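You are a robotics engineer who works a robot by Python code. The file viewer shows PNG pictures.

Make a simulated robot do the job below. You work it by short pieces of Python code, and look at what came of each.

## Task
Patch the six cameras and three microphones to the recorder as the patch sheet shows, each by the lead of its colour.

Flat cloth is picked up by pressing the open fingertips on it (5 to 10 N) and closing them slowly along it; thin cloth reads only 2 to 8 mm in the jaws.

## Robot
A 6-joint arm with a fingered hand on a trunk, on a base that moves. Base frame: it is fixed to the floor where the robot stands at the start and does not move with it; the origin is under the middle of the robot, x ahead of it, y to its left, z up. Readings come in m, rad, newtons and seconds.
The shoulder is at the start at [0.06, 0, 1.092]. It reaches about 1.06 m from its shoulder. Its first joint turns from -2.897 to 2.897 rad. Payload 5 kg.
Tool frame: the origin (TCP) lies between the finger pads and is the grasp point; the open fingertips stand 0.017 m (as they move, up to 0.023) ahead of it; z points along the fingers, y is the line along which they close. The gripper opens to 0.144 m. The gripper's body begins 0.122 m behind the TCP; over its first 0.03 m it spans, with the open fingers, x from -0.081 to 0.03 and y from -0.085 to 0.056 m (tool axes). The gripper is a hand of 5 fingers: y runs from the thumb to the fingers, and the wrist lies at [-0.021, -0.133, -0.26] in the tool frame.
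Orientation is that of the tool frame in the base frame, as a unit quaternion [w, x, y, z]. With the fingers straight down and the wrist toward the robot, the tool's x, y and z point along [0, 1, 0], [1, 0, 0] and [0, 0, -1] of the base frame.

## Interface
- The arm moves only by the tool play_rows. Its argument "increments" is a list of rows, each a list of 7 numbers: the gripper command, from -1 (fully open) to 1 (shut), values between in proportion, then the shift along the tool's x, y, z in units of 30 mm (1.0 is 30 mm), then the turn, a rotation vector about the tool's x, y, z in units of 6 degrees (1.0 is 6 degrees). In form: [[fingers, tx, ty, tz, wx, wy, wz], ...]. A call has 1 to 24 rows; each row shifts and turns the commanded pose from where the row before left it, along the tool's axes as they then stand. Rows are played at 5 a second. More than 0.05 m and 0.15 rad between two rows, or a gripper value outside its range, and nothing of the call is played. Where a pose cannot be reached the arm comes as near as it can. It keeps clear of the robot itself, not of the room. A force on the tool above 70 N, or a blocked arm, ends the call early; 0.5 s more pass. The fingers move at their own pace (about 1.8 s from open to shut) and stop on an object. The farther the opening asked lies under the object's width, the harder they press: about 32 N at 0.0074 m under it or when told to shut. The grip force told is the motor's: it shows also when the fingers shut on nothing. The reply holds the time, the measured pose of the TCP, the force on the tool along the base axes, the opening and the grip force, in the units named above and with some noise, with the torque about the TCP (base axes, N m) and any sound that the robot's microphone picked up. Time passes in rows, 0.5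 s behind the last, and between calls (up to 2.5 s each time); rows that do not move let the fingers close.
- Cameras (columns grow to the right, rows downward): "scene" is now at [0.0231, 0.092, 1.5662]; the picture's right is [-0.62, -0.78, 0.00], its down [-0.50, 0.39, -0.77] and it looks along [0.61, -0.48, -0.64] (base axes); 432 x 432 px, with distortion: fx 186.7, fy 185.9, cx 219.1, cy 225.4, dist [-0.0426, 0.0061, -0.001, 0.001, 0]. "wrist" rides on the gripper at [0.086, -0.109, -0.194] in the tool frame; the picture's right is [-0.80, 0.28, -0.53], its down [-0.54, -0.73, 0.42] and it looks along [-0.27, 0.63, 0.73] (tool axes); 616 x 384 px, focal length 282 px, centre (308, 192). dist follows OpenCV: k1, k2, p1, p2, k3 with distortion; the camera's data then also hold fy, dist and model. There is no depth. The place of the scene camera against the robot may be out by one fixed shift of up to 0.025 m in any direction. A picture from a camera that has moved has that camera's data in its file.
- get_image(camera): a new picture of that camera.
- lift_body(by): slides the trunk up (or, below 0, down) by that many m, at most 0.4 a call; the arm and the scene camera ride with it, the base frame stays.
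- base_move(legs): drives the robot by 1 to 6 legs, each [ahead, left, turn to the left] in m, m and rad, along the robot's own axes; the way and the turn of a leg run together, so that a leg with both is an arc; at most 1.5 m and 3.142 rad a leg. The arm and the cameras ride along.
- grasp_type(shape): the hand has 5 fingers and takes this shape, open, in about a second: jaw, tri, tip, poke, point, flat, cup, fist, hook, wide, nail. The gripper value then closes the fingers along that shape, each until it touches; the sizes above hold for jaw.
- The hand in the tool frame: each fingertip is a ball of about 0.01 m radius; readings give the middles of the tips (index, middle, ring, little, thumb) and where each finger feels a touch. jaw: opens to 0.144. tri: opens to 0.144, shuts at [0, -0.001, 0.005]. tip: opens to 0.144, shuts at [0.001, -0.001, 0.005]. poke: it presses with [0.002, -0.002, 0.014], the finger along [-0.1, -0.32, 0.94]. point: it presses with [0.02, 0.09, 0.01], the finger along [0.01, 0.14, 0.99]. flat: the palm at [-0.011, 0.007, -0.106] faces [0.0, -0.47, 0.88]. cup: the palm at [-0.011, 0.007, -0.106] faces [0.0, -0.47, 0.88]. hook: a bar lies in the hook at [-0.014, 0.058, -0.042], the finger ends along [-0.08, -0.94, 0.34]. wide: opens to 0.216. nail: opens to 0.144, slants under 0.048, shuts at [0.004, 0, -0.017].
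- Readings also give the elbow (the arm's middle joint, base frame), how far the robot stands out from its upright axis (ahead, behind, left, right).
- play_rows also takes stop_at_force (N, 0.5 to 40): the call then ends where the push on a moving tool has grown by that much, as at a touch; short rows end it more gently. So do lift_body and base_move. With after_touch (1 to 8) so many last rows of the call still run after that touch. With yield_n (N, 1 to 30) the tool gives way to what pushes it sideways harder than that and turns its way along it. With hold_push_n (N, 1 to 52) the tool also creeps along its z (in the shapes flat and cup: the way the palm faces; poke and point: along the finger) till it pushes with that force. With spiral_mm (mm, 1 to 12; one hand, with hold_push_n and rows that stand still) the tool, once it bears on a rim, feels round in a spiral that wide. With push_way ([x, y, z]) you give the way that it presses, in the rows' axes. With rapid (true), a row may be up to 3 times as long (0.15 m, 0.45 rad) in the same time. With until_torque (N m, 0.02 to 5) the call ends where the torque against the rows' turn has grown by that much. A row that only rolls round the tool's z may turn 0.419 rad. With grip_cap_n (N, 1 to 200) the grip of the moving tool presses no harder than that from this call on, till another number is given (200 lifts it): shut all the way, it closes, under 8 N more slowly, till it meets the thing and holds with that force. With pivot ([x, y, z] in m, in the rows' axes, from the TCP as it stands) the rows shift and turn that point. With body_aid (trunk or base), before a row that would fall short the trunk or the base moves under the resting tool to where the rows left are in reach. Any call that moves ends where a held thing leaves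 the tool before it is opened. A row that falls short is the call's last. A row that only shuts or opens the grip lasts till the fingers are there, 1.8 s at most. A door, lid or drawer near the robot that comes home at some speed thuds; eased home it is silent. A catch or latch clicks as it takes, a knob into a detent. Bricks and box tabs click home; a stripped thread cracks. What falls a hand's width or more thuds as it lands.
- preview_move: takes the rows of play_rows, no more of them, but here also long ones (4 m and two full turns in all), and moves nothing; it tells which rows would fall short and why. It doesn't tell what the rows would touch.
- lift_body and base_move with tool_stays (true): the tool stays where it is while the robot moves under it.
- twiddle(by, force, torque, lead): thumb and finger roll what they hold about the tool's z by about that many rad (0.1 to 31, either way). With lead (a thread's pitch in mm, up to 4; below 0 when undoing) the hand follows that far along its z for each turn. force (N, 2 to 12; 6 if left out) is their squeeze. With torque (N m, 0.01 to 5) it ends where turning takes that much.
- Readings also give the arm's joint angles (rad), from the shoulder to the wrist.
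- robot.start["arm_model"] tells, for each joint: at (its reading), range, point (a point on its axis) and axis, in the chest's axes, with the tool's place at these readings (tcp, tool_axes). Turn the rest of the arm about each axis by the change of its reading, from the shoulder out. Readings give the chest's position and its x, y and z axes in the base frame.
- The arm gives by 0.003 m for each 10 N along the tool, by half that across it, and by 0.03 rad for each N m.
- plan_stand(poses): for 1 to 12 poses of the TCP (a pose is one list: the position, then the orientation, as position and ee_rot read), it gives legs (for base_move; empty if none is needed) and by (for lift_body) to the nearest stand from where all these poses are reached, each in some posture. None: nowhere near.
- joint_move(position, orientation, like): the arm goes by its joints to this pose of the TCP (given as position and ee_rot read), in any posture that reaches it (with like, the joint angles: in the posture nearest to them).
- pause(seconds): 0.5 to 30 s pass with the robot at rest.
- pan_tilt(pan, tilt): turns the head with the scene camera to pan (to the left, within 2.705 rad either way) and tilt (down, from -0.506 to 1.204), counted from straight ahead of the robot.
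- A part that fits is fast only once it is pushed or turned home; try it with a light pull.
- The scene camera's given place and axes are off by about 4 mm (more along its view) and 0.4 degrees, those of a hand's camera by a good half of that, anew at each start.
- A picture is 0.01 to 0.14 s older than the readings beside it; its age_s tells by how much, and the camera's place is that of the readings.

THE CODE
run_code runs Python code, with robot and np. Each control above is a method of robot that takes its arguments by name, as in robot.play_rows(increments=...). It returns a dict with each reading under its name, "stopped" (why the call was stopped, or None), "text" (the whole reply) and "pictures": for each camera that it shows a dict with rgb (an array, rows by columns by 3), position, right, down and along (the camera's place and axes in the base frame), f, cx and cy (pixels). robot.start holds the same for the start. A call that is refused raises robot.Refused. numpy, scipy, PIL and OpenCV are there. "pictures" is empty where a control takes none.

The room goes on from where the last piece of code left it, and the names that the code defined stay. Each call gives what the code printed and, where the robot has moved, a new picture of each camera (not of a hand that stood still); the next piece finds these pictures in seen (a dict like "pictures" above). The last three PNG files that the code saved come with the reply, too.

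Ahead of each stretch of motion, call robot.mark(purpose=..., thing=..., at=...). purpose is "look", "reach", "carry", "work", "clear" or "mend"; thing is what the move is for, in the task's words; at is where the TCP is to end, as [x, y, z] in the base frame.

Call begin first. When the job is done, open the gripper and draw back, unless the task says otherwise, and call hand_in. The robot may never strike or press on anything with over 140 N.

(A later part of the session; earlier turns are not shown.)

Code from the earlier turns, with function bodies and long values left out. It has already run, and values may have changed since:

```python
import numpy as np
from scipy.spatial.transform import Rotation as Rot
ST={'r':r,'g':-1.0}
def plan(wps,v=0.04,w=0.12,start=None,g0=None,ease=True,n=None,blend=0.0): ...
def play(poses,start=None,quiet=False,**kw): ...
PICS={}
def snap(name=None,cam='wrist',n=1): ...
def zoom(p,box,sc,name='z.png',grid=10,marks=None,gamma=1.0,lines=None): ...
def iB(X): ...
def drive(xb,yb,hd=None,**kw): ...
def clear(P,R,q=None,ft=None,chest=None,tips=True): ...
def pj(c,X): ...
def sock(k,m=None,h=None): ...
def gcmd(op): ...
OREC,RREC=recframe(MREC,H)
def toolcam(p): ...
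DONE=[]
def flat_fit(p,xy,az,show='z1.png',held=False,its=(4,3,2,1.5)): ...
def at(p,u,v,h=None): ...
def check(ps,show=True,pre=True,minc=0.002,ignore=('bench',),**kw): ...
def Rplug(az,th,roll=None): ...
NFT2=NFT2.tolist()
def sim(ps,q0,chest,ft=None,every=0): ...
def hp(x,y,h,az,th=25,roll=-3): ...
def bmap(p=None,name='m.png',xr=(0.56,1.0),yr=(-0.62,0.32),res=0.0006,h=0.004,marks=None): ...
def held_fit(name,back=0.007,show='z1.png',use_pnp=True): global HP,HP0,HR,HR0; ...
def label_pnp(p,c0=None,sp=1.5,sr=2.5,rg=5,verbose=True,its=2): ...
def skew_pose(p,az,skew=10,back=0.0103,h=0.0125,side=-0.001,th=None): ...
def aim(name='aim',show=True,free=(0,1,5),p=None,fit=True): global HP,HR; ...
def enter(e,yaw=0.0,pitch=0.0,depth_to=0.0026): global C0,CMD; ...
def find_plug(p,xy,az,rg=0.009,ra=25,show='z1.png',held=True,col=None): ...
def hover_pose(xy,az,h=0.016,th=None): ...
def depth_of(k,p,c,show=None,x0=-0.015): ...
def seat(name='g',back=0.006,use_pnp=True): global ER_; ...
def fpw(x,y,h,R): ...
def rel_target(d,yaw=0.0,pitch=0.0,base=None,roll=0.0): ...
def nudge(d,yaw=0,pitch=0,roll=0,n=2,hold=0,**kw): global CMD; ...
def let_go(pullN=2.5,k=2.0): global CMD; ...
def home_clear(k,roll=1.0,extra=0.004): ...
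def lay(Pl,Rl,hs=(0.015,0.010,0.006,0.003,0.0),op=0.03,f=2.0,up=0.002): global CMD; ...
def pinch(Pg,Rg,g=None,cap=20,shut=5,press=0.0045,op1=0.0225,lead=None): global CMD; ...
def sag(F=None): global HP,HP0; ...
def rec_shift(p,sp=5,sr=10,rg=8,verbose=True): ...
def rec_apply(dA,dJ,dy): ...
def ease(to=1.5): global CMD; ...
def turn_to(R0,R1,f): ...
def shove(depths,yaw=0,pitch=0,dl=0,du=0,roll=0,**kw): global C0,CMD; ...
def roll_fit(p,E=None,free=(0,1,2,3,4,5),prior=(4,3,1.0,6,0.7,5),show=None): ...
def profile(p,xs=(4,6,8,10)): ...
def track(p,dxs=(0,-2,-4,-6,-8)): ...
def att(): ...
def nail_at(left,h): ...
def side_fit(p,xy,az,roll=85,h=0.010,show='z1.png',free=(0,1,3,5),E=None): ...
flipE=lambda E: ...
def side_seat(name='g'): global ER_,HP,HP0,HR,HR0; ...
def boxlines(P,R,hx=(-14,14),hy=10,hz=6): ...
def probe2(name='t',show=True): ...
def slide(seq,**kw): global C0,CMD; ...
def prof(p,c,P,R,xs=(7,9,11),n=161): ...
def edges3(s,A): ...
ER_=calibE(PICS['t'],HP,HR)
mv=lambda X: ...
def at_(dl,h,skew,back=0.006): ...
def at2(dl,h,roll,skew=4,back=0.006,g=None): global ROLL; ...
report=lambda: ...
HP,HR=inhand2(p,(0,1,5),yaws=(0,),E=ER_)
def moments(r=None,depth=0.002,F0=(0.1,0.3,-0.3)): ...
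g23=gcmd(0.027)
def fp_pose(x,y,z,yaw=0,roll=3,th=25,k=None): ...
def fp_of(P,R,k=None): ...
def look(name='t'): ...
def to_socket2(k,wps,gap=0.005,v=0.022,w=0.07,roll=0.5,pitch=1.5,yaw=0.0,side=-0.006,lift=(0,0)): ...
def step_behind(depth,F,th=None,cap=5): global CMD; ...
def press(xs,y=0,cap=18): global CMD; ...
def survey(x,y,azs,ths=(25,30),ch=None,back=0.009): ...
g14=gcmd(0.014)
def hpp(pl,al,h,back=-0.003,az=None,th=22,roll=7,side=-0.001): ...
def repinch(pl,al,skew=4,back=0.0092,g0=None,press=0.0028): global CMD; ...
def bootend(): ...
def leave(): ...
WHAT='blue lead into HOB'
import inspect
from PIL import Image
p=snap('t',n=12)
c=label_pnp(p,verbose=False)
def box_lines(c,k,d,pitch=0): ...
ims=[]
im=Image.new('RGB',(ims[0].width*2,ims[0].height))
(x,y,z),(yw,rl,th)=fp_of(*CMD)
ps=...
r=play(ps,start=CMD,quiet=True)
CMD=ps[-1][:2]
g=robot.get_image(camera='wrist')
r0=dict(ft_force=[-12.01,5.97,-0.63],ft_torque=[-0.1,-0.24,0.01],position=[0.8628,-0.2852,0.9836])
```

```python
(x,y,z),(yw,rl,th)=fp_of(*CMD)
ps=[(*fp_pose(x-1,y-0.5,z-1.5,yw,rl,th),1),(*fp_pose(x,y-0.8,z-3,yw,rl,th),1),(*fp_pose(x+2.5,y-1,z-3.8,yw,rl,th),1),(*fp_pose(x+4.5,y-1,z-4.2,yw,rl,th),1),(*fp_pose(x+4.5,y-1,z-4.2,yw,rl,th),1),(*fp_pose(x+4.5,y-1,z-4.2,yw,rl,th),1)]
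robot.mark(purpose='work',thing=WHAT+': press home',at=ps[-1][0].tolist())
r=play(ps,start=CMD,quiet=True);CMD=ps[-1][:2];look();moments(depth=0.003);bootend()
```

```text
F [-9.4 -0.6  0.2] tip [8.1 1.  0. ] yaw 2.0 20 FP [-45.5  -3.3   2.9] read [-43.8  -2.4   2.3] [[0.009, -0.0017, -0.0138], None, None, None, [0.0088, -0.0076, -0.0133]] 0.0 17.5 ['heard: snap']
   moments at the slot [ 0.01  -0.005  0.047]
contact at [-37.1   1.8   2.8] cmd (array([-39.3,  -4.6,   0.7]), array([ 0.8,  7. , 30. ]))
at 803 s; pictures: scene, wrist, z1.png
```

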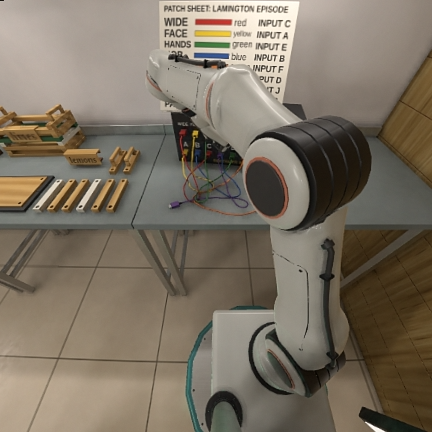

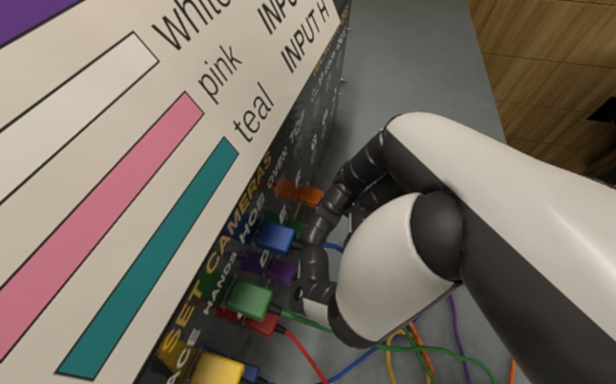

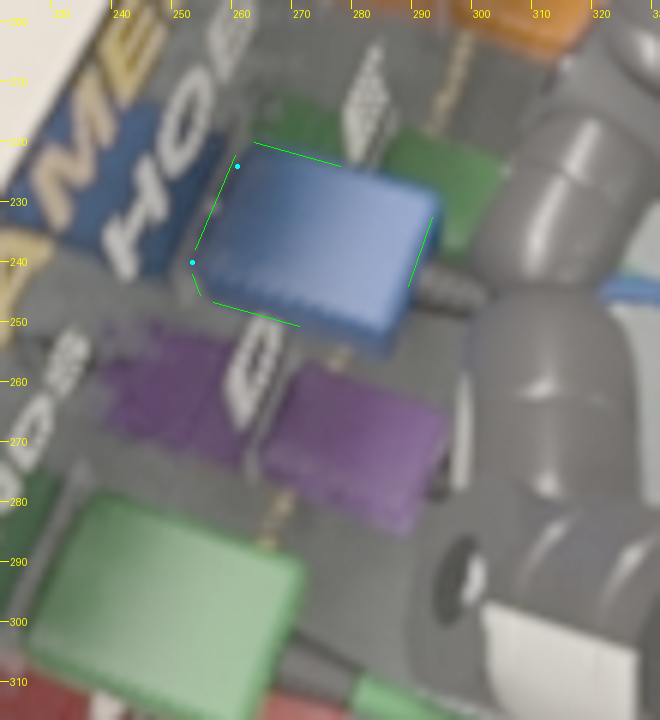

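```python
DONE.append('HOB')
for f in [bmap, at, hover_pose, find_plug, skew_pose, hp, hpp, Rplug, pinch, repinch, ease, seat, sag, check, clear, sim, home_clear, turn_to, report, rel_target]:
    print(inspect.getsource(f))
```

```text
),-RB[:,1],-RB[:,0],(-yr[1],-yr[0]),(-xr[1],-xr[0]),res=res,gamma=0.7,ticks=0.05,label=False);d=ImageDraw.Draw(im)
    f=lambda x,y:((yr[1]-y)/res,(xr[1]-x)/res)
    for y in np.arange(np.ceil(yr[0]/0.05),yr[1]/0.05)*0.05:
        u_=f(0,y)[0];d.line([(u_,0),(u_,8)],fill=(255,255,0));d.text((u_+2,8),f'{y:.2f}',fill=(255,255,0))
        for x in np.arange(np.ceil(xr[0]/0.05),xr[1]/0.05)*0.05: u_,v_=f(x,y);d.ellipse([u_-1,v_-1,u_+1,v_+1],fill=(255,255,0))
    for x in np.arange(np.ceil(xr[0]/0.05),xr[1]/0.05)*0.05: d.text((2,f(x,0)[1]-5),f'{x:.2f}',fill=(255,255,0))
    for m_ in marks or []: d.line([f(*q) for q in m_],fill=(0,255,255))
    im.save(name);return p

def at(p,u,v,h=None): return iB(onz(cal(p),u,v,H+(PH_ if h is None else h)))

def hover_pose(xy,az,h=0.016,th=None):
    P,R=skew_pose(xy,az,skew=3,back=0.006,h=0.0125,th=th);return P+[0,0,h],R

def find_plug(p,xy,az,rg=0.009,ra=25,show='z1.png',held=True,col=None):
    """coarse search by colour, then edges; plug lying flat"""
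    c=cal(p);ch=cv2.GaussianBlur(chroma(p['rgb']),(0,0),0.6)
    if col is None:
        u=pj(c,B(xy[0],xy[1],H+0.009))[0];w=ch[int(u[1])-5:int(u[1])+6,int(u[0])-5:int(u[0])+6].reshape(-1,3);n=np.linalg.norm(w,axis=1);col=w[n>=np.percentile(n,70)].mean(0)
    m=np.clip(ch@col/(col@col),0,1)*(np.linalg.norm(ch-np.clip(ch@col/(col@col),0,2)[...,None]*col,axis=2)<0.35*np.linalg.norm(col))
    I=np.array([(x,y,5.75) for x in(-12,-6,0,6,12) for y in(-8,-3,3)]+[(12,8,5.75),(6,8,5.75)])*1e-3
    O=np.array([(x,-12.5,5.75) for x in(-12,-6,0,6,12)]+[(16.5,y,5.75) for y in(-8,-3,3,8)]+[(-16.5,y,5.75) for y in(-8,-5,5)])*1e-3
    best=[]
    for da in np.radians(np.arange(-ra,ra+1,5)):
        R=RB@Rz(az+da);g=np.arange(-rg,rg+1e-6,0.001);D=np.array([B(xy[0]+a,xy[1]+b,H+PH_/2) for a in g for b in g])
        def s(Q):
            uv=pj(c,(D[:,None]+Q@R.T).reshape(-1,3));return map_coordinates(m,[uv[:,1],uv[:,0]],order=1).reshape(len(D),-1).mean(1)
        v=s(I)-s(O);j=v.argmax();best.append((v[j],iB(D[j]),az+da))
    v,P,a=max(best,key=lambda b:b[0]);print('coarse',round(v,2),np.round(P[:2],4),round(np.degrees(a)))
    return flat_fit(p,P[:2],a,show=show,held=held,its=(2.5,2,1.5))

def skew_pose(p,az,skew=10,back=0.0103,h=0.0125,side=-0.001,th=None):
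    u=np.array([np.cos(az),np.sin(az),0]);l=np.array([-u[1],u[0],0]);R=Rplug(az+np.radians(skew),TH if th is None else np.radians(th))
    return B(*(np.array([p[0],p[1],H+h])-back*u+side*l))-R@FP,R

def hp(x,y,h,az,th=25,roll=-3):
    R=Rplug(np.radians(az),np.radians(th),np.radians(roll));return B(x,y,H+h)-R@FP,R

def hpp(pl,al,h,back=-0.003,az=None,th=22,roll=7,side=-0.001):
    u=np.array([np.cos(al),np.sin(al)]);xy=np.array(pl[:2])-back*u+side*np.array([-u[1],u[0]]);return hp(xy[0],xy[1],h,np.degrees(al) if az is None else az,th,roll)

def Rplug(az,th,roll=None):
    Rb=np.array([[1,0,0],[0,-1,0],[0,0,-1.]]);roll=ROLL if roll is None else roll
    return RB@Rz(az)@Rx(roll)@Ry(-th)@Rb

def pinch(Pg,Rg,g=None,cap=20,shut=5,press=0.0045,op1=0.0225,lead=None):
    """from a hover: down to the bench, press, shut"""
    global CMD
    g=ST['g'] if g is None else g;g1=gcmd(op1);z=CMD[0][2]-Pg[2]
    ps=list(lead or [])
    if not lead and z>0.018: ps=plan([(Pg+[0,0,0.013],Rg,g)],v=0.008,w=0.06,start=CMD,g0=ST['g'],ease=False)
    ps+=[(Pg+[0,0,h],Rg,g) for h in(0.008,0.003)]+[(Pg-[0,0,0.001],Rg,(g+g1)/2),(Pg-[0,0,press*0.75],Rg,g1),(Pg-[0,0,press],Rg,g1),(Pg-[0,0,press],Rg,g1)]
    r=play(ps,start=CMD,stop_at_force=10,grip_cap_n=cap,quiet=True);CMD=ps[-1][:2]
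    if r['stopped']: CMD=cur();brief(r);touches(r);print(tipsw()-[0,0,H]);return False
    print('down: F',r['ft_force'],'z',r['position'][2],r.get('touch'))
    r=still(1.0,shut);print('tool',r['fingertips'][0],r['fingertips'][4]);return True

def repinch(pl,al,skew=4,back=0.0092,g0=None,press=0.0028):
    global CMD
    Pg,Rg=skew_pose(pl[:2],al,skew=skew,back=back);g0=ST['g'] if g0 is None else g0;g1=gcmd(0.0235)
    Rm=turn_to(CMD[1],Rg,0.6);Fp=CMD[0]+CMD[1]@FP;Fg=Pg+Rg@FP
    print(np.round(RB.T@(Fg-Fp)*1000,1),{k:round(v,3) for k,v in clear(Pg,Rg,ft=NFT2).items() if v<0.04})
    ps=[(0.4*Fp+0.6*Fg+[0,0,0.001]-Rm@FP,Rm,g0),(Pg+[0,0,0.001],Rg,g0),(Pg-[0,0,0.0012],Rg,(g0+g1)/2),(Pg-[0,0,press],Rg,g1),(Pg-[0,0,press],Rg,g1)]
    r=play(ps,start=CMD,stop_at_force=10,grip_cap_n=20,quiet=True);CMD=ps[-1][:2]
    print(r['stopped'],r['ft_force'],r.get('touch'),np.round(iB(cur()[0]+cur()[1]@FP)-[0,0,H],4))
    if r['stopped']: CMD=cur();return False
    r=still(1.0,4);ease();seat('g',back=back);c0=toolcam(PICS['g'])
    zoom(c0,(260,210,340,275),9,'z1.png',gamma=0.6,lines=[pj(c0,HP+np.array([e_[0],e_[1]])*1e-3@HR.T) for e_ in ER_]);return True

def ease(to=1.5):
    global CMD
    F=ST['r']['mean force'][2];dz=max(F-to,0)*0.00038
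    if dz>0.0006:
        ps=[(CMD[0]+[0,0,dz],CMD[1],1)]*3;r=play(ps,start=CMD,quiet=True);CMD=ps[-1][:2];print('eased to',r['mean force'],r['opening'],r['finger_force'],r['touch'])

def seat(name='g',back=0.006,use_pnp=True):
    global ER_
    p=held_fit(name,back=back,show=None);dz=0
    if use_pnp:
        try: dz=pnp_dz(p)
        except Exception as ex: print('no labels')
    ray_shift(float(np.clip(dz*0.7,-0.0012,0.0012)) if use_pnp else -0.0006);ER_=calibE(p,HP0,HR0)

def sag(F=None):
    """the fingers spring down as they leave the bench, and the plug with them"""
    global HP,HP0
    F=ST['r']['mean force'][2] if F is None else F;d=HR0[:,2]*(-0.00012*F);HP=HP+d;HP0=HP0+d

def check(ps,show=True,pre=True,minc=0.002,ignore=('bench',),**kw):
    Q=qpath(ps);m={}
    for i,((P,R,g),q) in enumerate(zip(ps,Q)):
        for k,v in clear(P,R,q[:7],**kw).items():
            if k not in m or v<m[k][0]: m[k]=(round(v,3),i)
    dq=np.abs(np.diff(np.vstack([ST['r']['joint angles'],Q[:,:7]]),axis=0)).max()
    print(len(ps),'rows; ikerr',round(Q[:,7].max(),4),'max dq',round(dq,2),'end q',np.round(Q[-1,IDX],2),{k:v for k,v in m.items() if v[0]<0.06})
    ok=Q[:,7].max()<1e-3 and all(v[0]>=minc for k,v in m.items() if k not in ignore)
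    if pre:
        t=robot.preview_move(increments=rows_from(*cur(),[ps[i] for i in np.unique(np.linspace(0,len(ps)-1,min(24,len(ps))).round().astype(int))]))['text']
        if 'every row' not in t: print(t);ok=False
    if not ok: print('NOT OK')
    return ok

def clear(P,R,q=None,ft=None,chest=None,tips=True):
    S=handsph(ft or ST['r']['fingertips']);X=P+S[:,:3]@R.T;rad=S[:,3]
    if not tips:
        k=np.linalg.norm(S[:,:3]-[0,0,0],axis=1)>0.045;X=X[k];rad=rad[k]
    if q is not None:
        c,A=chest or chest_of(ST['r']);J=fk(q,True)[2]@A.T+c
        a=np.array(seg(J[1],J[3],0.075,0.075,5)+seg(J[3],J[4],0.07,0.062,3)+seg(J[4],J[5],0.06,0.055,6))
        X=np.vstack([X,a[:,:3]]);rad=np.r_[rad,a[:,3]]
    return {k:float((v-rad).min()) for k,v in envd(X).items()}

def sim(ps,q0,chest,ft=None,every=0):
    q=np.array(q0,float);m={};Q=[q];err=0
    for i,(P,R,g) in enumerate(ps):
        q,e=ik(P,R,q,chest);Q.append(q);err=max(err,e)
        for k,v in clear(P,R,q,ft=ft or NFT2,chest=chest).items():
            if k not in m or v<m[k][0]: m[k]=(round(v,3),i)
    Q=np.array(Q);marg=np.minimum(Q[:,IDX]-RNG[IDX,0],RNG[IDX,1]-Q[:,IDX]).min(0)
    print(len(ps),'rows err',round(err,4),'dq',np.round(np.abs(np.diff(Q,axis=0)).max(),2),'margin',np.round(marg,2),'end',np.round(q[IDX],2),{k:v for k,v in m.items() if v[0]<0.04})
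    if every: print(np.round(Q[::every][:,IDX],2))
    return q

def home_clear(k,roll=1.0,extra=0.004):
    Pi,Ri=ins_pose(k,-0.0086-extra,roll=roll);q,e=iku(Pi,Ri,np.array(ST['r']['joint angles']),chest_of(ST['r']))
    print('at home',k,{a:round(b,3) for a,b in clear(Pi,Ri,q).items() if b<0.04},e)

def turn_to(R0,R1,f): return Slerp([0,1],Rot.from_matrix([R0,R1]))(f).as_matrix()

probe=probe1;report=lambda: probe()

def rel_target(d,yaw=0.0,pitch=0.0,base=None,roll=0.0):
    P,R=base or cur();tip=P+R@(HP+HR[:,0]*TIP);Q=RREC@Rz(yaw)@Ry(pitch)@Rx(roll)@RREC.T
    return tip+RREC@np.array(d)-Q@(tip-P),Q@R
at 803 s; pictures: none, as the robot has not moved
```

```python
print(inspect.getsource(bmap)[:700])
p=bmap()
zoom(p,(150,100,290,240),7,'z2.png',gamma=0.8)
print(iB(sock('OVEN')),iB(sock('TOP')),iB(sock('F')),iB(sock('D')))
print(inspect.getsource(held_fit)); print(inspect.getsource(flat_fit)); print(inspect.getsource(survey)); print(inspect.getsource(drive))
```

```text
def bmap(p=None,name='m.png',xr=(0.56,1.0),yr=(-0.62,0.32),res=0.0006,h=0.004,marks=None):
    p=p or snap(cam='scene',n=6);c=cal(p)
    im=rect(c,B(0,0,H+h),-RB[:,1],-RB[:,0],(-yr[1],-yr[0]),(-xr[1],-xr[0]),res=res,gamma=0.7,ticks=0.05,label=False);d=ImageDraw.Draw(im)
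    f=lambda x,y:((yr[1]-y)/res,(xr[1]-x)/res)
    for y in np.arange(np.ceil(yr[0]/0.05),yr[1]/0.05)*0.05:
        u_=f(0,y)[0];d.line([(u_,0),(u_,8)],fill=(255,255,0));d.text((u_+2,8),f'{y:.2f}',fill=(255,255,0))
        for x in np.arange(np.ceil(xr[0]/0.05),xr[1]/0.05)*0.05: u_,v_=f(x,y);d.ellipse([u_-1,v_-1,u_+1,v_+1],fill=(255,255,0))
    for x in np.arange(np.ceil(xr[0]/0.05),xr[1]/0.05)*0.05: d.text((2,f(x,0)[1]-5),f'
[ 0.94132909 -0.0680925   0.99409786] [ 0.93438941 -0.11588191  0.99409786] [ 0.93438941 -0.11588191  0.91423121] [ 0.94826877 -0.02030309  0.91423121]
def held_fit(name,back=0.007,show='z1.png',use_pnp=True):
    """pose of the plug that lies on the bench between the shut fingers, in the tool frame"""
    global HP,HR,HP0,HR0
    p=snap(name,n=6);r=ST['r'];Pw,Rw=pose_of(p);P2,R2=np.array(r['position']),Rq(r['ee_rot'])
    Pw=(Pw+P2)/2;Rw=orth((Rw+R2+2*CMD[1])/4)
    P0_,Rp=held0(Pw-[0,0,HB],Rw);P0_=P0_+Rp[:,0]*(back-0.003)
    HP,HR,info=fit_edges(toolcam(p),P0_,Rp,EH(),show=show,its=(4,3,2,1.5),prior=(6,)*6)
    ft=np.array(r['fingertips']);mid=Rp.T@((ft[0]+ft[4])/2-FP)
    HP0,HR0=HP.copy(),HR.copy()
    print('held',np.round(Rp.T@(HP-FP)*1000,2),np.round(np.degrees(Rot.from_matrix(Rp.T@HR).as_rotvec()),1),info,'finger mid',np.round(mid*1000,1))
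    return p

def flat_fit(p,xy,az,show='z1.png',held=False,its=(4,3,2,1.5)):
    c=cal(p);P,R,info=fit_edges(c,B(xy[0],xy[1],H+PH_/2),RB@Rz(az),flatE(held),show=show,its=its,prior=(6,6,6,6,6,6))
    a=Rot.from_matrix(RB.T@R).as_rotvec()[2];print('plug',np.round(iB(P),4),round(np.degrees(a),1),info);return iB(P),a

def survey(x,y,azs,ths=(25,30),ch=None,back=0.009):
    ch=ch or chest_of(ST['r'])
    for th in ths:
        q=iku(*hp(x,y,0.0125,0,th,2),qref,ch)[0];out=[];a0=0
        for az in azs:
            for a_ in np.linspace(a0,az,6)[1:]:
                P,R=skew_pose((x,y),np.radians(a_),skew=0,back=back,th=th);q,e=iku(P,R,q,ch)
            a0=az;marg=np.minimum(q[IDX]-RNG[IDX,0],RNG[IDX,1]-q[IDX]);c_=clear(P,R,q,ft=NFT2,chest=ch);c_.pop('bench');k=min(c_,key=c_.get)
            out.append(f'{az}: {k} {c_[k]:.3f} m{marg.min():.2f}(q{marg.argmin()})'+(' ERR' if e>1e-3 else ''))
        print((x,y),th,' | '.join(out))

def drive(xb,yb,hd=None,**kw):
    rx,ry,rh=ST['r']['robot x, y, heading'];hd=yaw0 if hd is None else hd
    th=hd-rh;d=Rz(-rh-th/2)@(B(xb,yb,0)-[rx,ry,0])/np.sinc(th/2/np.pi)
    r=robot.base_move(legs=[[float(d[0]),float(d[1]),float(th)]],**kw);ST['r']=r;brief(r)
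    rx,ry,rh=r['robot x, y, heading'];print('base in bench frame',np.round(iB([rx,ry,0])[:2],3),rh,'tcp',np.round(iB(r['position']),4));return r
at 803 s; pictures: m.png, z2.png
```

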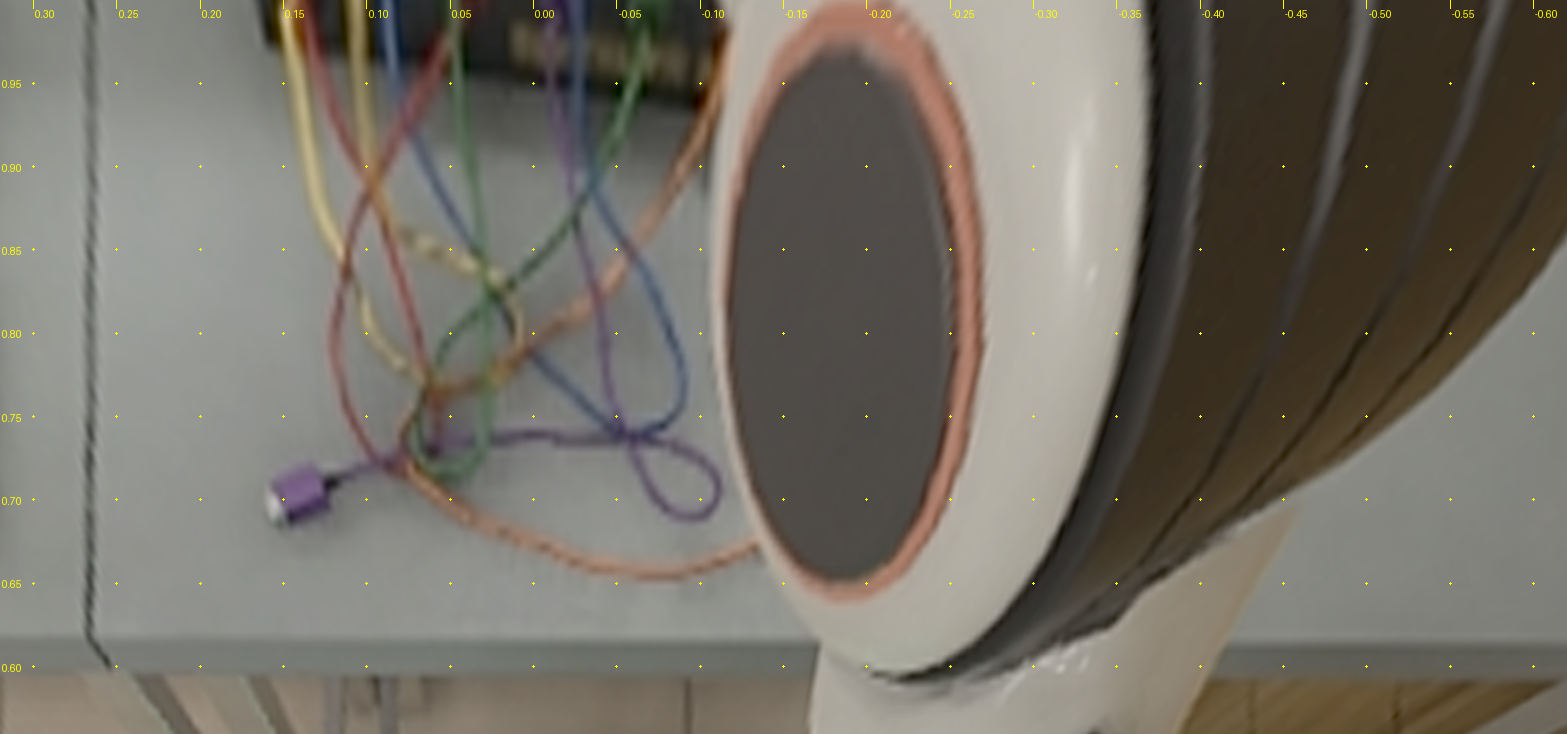

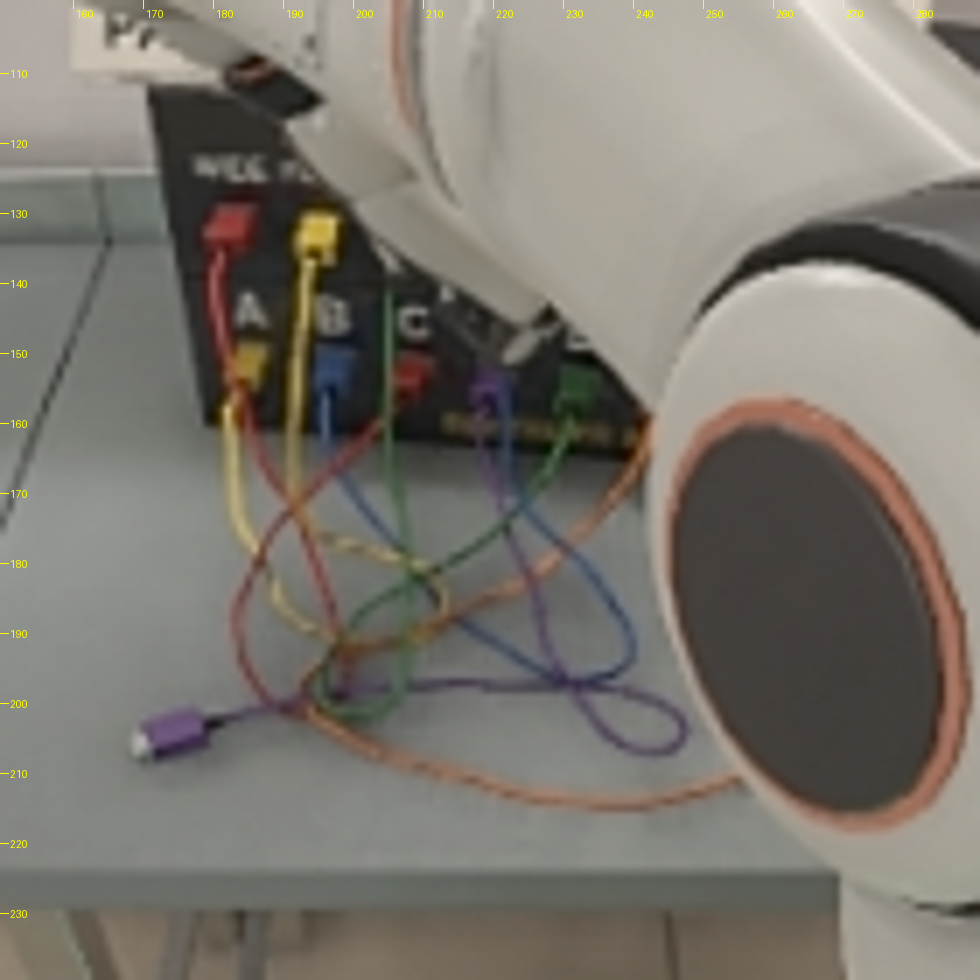

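```python
survey(0.69,-0.17,(-40,-55,-62,-70,-80),ths=(30,))
L=leave()
Ph,Rh=hover_pose((0.69,-0.17),np.radians(-62),h=0.03)
P1,R1=fp_pose(-75,-22,35,-6,6,30)
P2,R2=hp(0.76,-0.15,0.11,-40,30,3)
ps=L+plan([(P1,R1,g23),(P2,R2,g23),(Ph,Rh,g23)],v=0.022,w=0.08,start=L[-1][:2],g0=L[-1][2],blend=1.2)
check(ps,ft=NFT2)
print(g14,g23,gcmd(0.025))
```

```text
(0.69, -0.17) 30 -40: rec 0.173 m0.51(q5) | -55: rec 0.147 m0.46(q5) | -62: rec 0.136 m0.44(q5) | -70: rec 0.124 m0.42(q5) | -80: rec 0.107 m0.39(q5)
20 rows; ikerr 0.0 max dq 0.08 end q [-0.43  0.16  1.81 -1.3   2.24  2.46] {'bench': (0.032, 19), 'rec': (0.031, 0), 'sheet': (0.049, 0)}
0.8055555555555556 0.625 0.6527777777777777
at 803 s; pictures: scene, wrist
```

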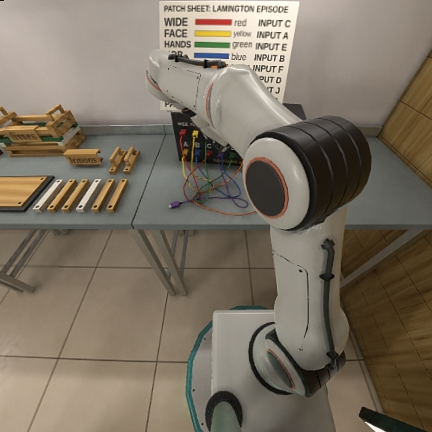

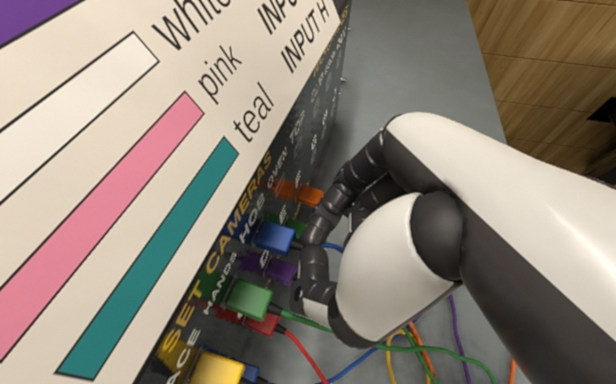

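```python
robot.mark(purpose='clear',thing='blue lead at HOB',at=L[-1][0].tolist())
r=play(ps[:4],start=CMD,quiet=True)
KK='OVEN';WHAT='orange lead to OVEN'
robot.mark(purpose='reach',thing='free plug of the orange lead',at=ps[-1][0].tolist())
r=play(ps[4:],start=ps[3][:2],stop_at_force=8);CMD=ps[-1][:2]
p=snap('h',n=6);Image.fromarray(p['rgb'].astype('uint8')).resize((1232,768),Image.LANCZOS).save('w.png')
```

```text
t:817.3 | position:[0.6065, -0.3656, 0.8855] | ft_force:[0.5, 0.4, -0.8] | ft_torque:[0.0, 0.0, -0.01] | opening:0.0264 | finger_force:0.1 | joint angles:[-0.429, 0.15, 0.0, 1.822, -1.3, 2.239, 2.452] | stopped:  | []
at 817 s; pictures: scene, wrist, w.png
```

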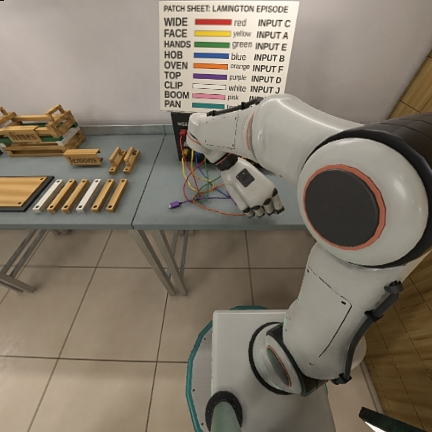

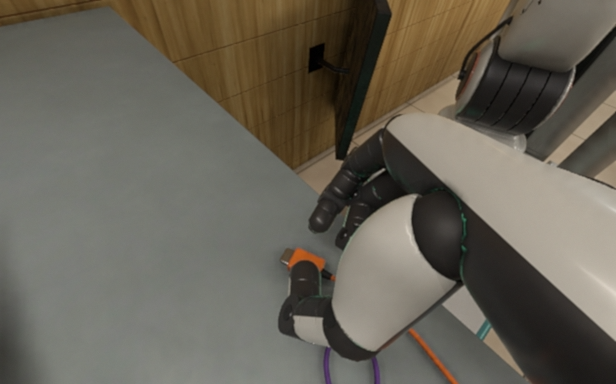

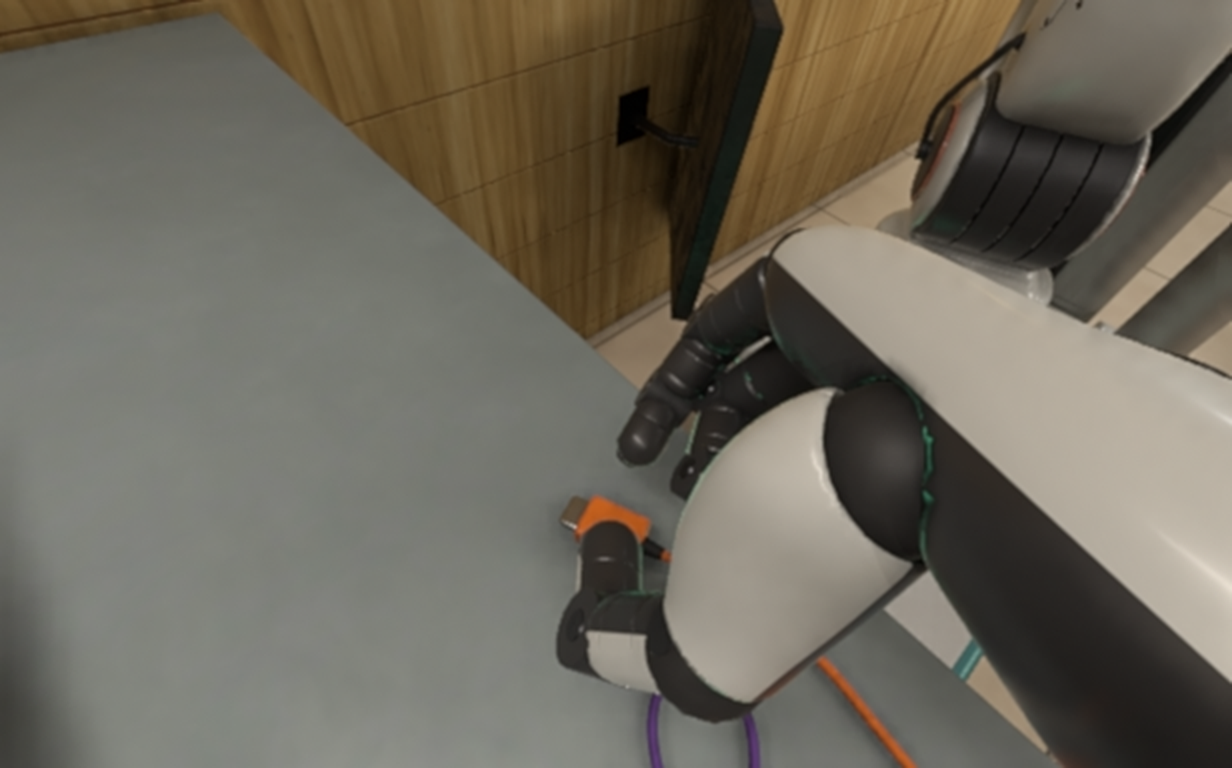

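```python
print(at(p,307,262))
xy=at(p,307,262)[:2]
pl,al=find_plug(p,xy,np.radians(-58))
```

```text
[ 0.6876668  -0.16612676  0.8717    ]
coarse 0.65 [ 0.6887 -0.1671] -68
plug [ 0.6886 -0.1663  0.8657] -67.5 {0: -0.0, 1: -0.11, 2: 0.66, 3: -0.06, 4: -0.39, 5: 0.14}
at 817 s; pictures: z1.png
```

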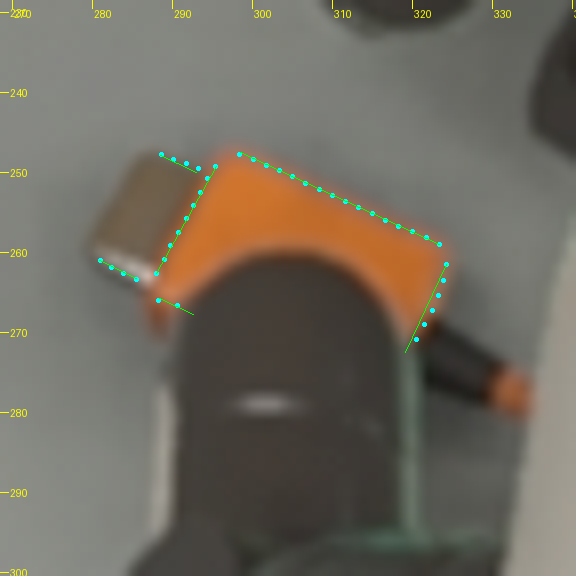

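```python
Pg,Rg=skew_pose(pl[:2],al,skew=4,back=0.0092)
robot.mark(purpose='reach',thing='free plug of the orange lead',at=Pg.tolist())
ok=pinch(Pg,Rg,press=0.003,op1=0.0235,shut=4)
if ok:
    ease();seat('g',back=0.0092);c0=toolcam(PICS['g'])
    zoom(c0,(260,210,340,275),9,'z1.png',gamma=0.6,lines=[pj(c0,HP+np.array([e_[0],e_[1]])*1e-3@HR.T) for e_ in ER_])
```

```text
down: F [2.2, -0.6, 6.8] z 0.8545 [[-0.0037, 0.0233, -0.0082], None, None, None, [-0.0015, -0.0154, -0.0059]]
t:821.1 | position:[0.6079, -0.3577, 0.8559] | ft_force:[-1.9, 0.3, 6.9] | mean force:[-0.99, -0.27, 7.55] | ft_torque:[0.01, 0.17, 0.03] | opening:0.016 | finger_force:19.5 | joint angles:[-0.426, 0.213, 0.0, 1.822, -1.223, 2.197, 2.573] | stopped:  | ['touch: [[-0.0006, 0.0142, -0.0111], -, -, -, [0.002, -0.01, -0.0165]]']
tool [0.0041, 0.0173, -0.0175] [0.0039, -0.0182, -0.0196]
eased to [-0.98, 0.67, 3.19] 0.0163 20.2 [[0.0022, 0.0115, -0.0129], None, None, None, [0.0018, -0.0107, -0.0159]]
held [10.96  0.13 -7.37] [-0.  -0.  -0.7] {0: -0.07, 1: -0.15, 2: 0.54, 3: 0.07, 4: -0.5, 5: 0.19, 6: 0.01} finger mid [ 0.1 -0.1  1.8]
no labels
held now [11.   0.3 -7.4]
at 822 s; pictures: scene, wrist, z1.png
```

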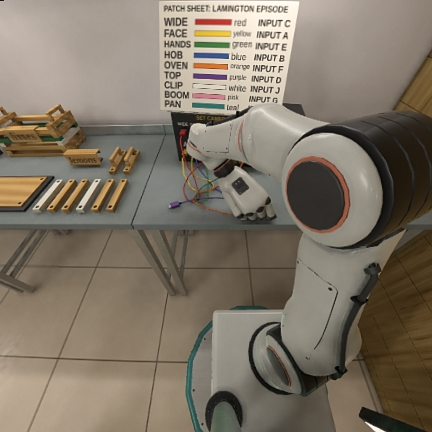

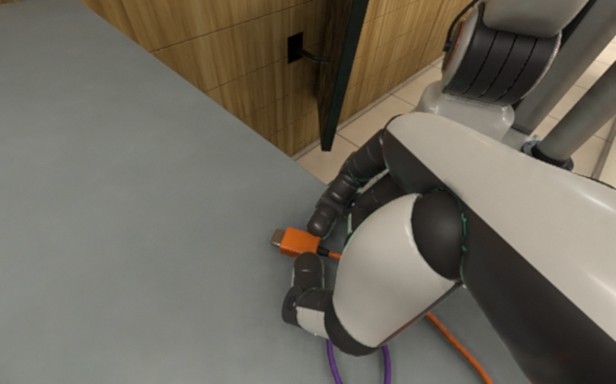

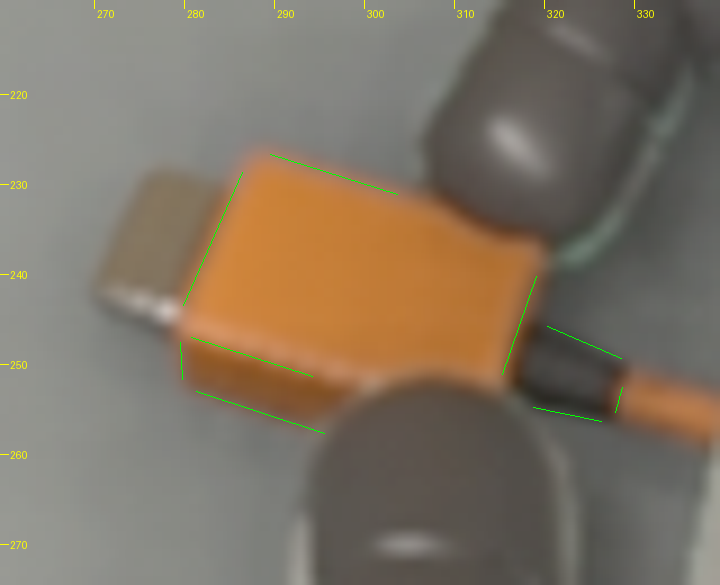

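```python
sag()
Pm,Rm=hp(0.76,-0.135,0.115,-38,30,1.5)
ps=to_socket2('OVEN',[(Pm,Rm)],roll=-0.5,pitch=1.5,side=-0.008)
home_clear('OVEN')
if check(ps):
    robot.mark(purpose='carry',thing=WHAT,at=ps[-1][0].tolist())
    r=play(ps,start=CMD);CMD=ps[-1][:2]
    e,ang=aim()
```

```text
at home OVEN {'rec': 0.01, 'sheet': 0.03} 2.7709322644382405e-11
23 rows; ikerr 0.0 max dq 0.06 end q [-0.48  0.34  1.32 -1.36  1.85  1.82] {'bench': (0.007, 0), 'rec': (0.028, 22), 'sheet': (0.045, 21)}
t:826.8 | position:[0.8486, -0.3277, 0.9868] | ft_force:[-0.3, 0.1, -0.5] | ft_torque:[-0.01, -0.01, 0.0] | opening:0.0144 | finger_force:9.5 | joint angles:[-0.483, 0.332, 0.0, 1.332, -1.368, 1.841, 1.822] | stopped:  | ['touch: [[0.0039, 0.0096, -0.0164], -, -, -, [0.0027, -0.0101, -0.0167]]']
in hand [0.7 0.3 0. ] [ 0.  -3.   1.1] {0: -0.06, 1: 0.08, 2: -0.08, 3: -0.15, 4: 0.08, 5: -0.29, 6: 0.11, 7: 0.16, 8: 0.13} score [45.1]
in hand [0.5 0.3 0. ] [ 0.   0.  -0.4] {0: -0.04, 1: 0.07, 2: 0.07, 3: -0.16, 4: 0.0, 5: -0.33, 6: 0.12, 7: 0.18, 8: -0.11} score [43.6, 43.6]
tip [-6.4  1.5  0.9] ang [-0.9  1.3 -0.4] | by reading [-5.4  1.4  0. ] | by cmd [-4.5  0.1 -0. ] F [-0.3 -0.  -0.5] op 0.0144 thumb x 0.0026
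at 827 s; pictures: scene, wrist, z2.png
```

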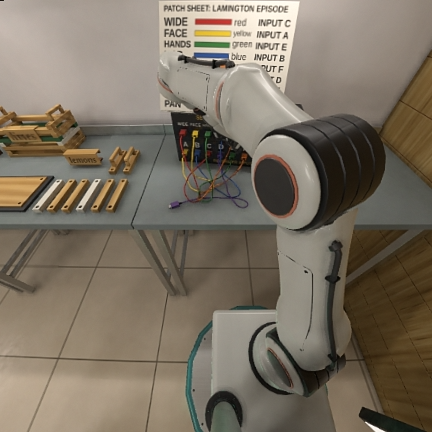

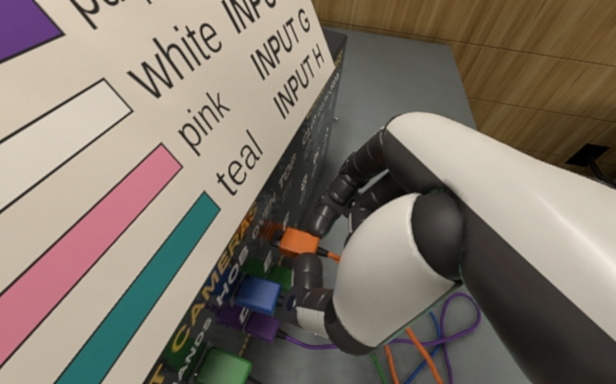

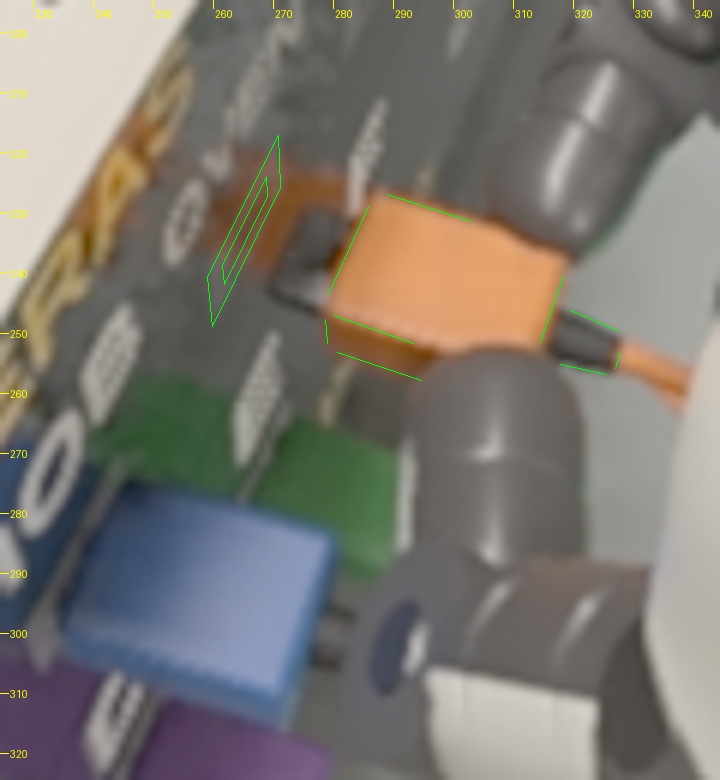

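```python
o=enter(np.array([-0.0062,0.0018,0.0006]),yaw=np.radians(-0.4),depth_to=0.0036);moments();print(ST['r']['finger_force'],ST['r']['touch'])
```

```text
F [-3.3 -0.6  0.2] tip [0.7 1.1 0. ] yaw 2.2 FP [-32.8  -0.2   8.5] read [-32.3  -0.2   8. ] | slip [-0.6  0.  -0. ] 2.7 (44) thumb x 0.0026 T [ 0.03 -0.07 -0.05] [] 
   moments at the slot [ 0.027 -0.03  -0.03 ]
19.5 [[0.0025, 0.0098, -0.0149], None, None, None, [0.0006, -0.01, -0.0155]]
at 829 s; pictures: scene, wrist, z1.png
```

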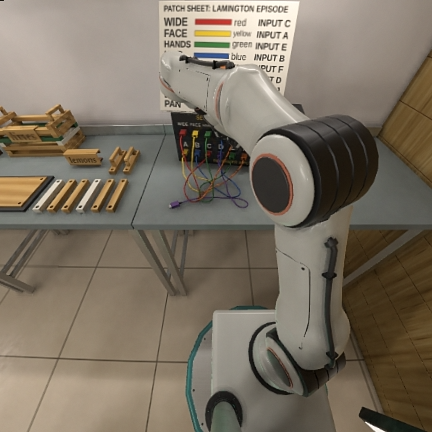

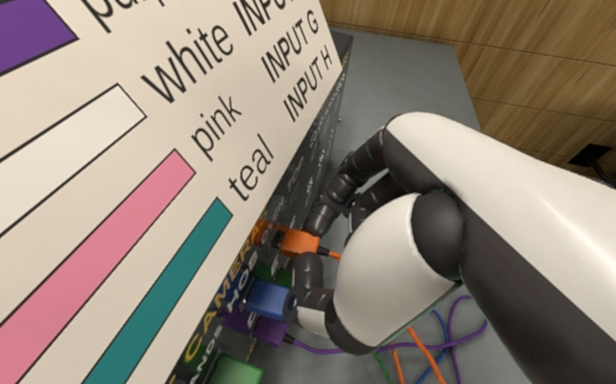

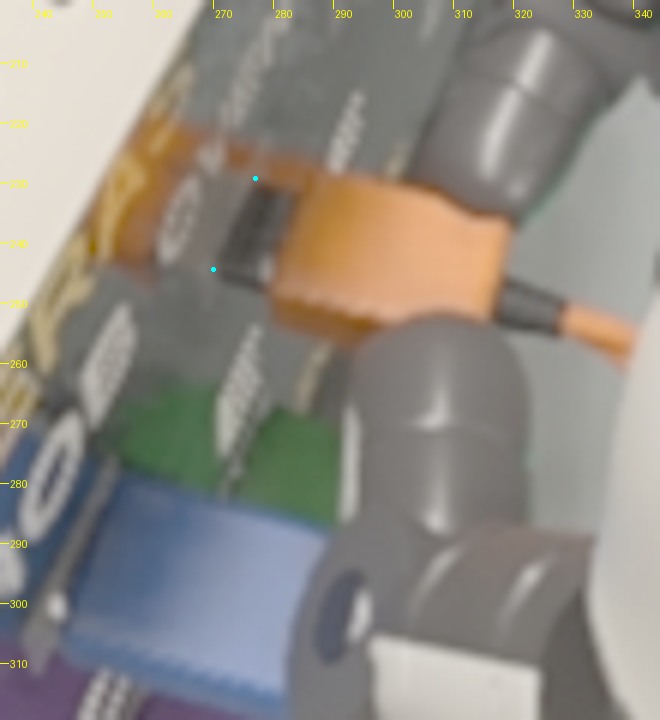

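```python
o=slide([(2.6,-0.7,-0.2,-1,0,0),(2.8,-1.4,-0.5,-2,0,-0.3),(3.6,-1.6,-0.9,-2.4,0,-0.6),(5,-1.5,-1.0,-2.5,0,-0.6),(6.2,-1.4,-1.0,-2.5,0,-0.6),(6.2,-1.4,-1.0,-2.5,0,-0.6),(6.2,-1.4,-1.0,-2.5,0,-0.6)]);moments();print(fp_of(*CMD))
```

```text
F [-7.  -1.3  1.4] tip [1.5 1.  0.5] yaw 2.2 FP [-31.4  -0.4   9.1] read [-30.9  -0.    8.1] | slip [-1.3  0.5  0. ] 5.1 (42) thumb x 0.0003 T [ 0.07 -0.1   0.05] [] 
   grip 20.5 0.0141 [0.0041, 0.018, -0.0151] [0.0003, -0.019, -0.0184]
   moments at the slot [0.053 0.015 0.092]
(array([-26.3,  -1.6,   7. ]), array([-1.4,  0.4, 28.5]))
at 830 s; pictures: scene, wrist, z1.png
```

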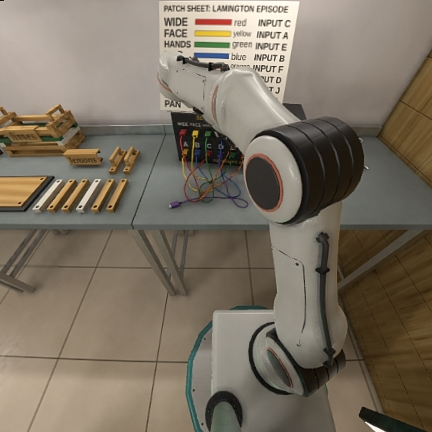

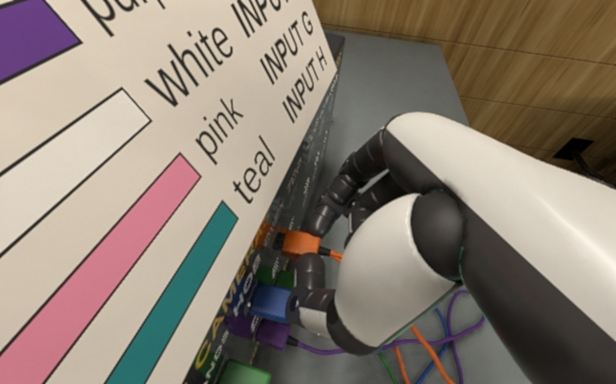

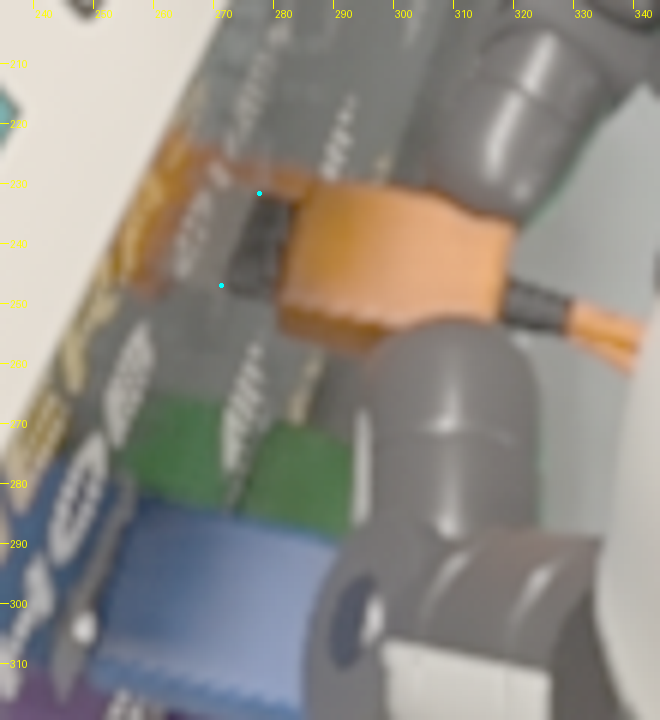

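```python
o=slide([(3.8,-0.4,0,-0.5,0,0),(2.6,-1.0,0,-1.2,0,0),(2.8,-1.2,0,-1.5,0,0),(4.2,-1.2,-0.1,-1.5,0,-0.3),(5.8,-1.0,-0.2,-1.5,0,-0.5),(7,-0.8,-0.2,-1.5,0,-0.5),(7,-0.8,-0.2,-1.5,0,-0.5),(7,-0.8,-0.2,-1.5,0,-0.5)]);moments();print(fp_of(*CMD));att()
```

```text
F [-10.2  -3.1   2.2] tip [1.5 1.2 0.7] yaw 2.0 FP [-31.4   0.1   9.2] read [-30.6   0.8   7.7] | slip [-1.4  0.6 -0. ] 6.2 (42) thumb x 0.0008 T [ 0.11 -0.1   0.16] [] 
   grip 20.0 0.0133 [0.0041, 0.018, -0.0151] [0.0008, -0.0173, -0.0179]
   moments at the slot [0.083 0.062 0.253]
(array([-25.5,  -1.4,   6.8]), array([-2.9, -0.1, 28.5]))
  fit [-0.9  0.7 -0.4] [-0.1  0.   5.7] {0: 0.07, 1: 0.39, 2: -0.1, 3: -0.08, 4: -0.22, 5: -0.17, 6: 0.13, 7: -0.05, 8: 0.09} 41.4
   plug vs slot [-1.5  1.3  2. ] hand [-1.5  1.2 -3.7]
at 832 s; pictures: scene, wrist, z1.png
```

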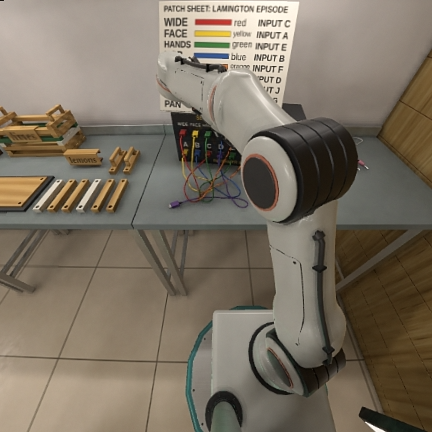

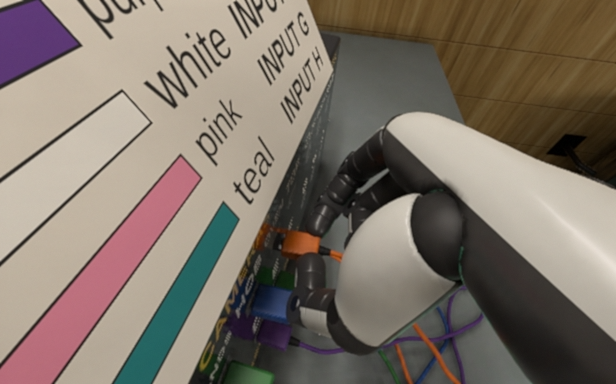

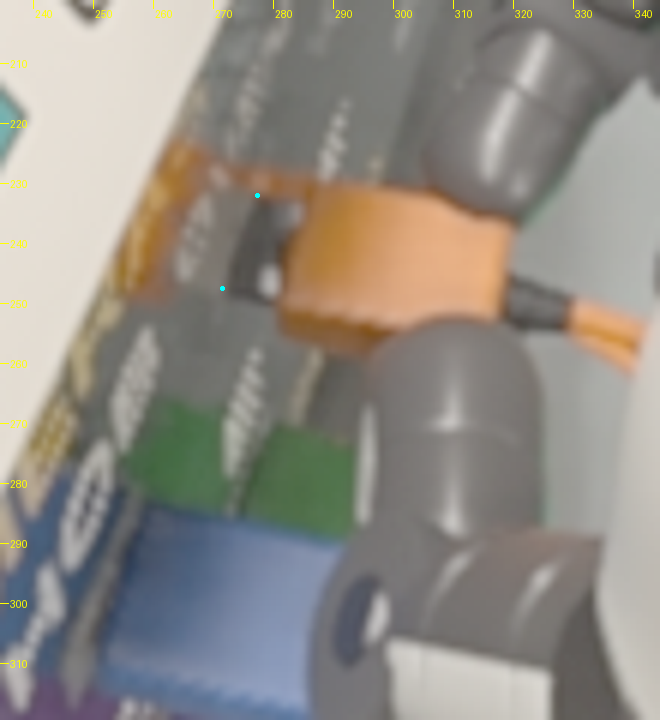

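```python
o=slide([(4.5,0,0,0.8,0,0.3),(2.2,0,0,1.6,0,0.6),(1.2,0,0,2,0,0.8),(1.2,0,0,2,0,0.8),(1.2,0,0,2,0,0.8)]);moments();print(fp_of(*CMD));att()
```

```text
F [-0.9 -0.3  0.5] tip [ 1.4  0.1 -1.2] yaw 1.1 FP [-32.5  -0.7   7.5] read [-32.3  -1.2   6.2] | slip [-0.4  0.4 -0. ] 3.8 (44) thumb x 0.0022 T [ 0.04 -0.04  0.03] [] 
   grip 8.6 0.0134 [0.0046, 0.017, -0.0147] [0.0022, -0.0174, -0.0177]
   moments at the slot [ 0.032 -0.004  0.044]
(array([-31.3,  -2.7,   6.9]), array([-0.9,  0.7, 28.5]))
  fit [ 0.3  0.7 -0. ] [-0.3 -2.8  4.6] {0: 0.05, 1: 0.08, 2: 0.06, 3: 0.08, 4: -0.07, 5: -0.25, 6: 0.12, 7: -0.01, 8: 0.21} 45.5
   plug vs slot [-1.5 -1.3  2.5] hand [-1.2  1.5 -2.2]
at 833 s; pictures: scene, wrist, z1.png
```

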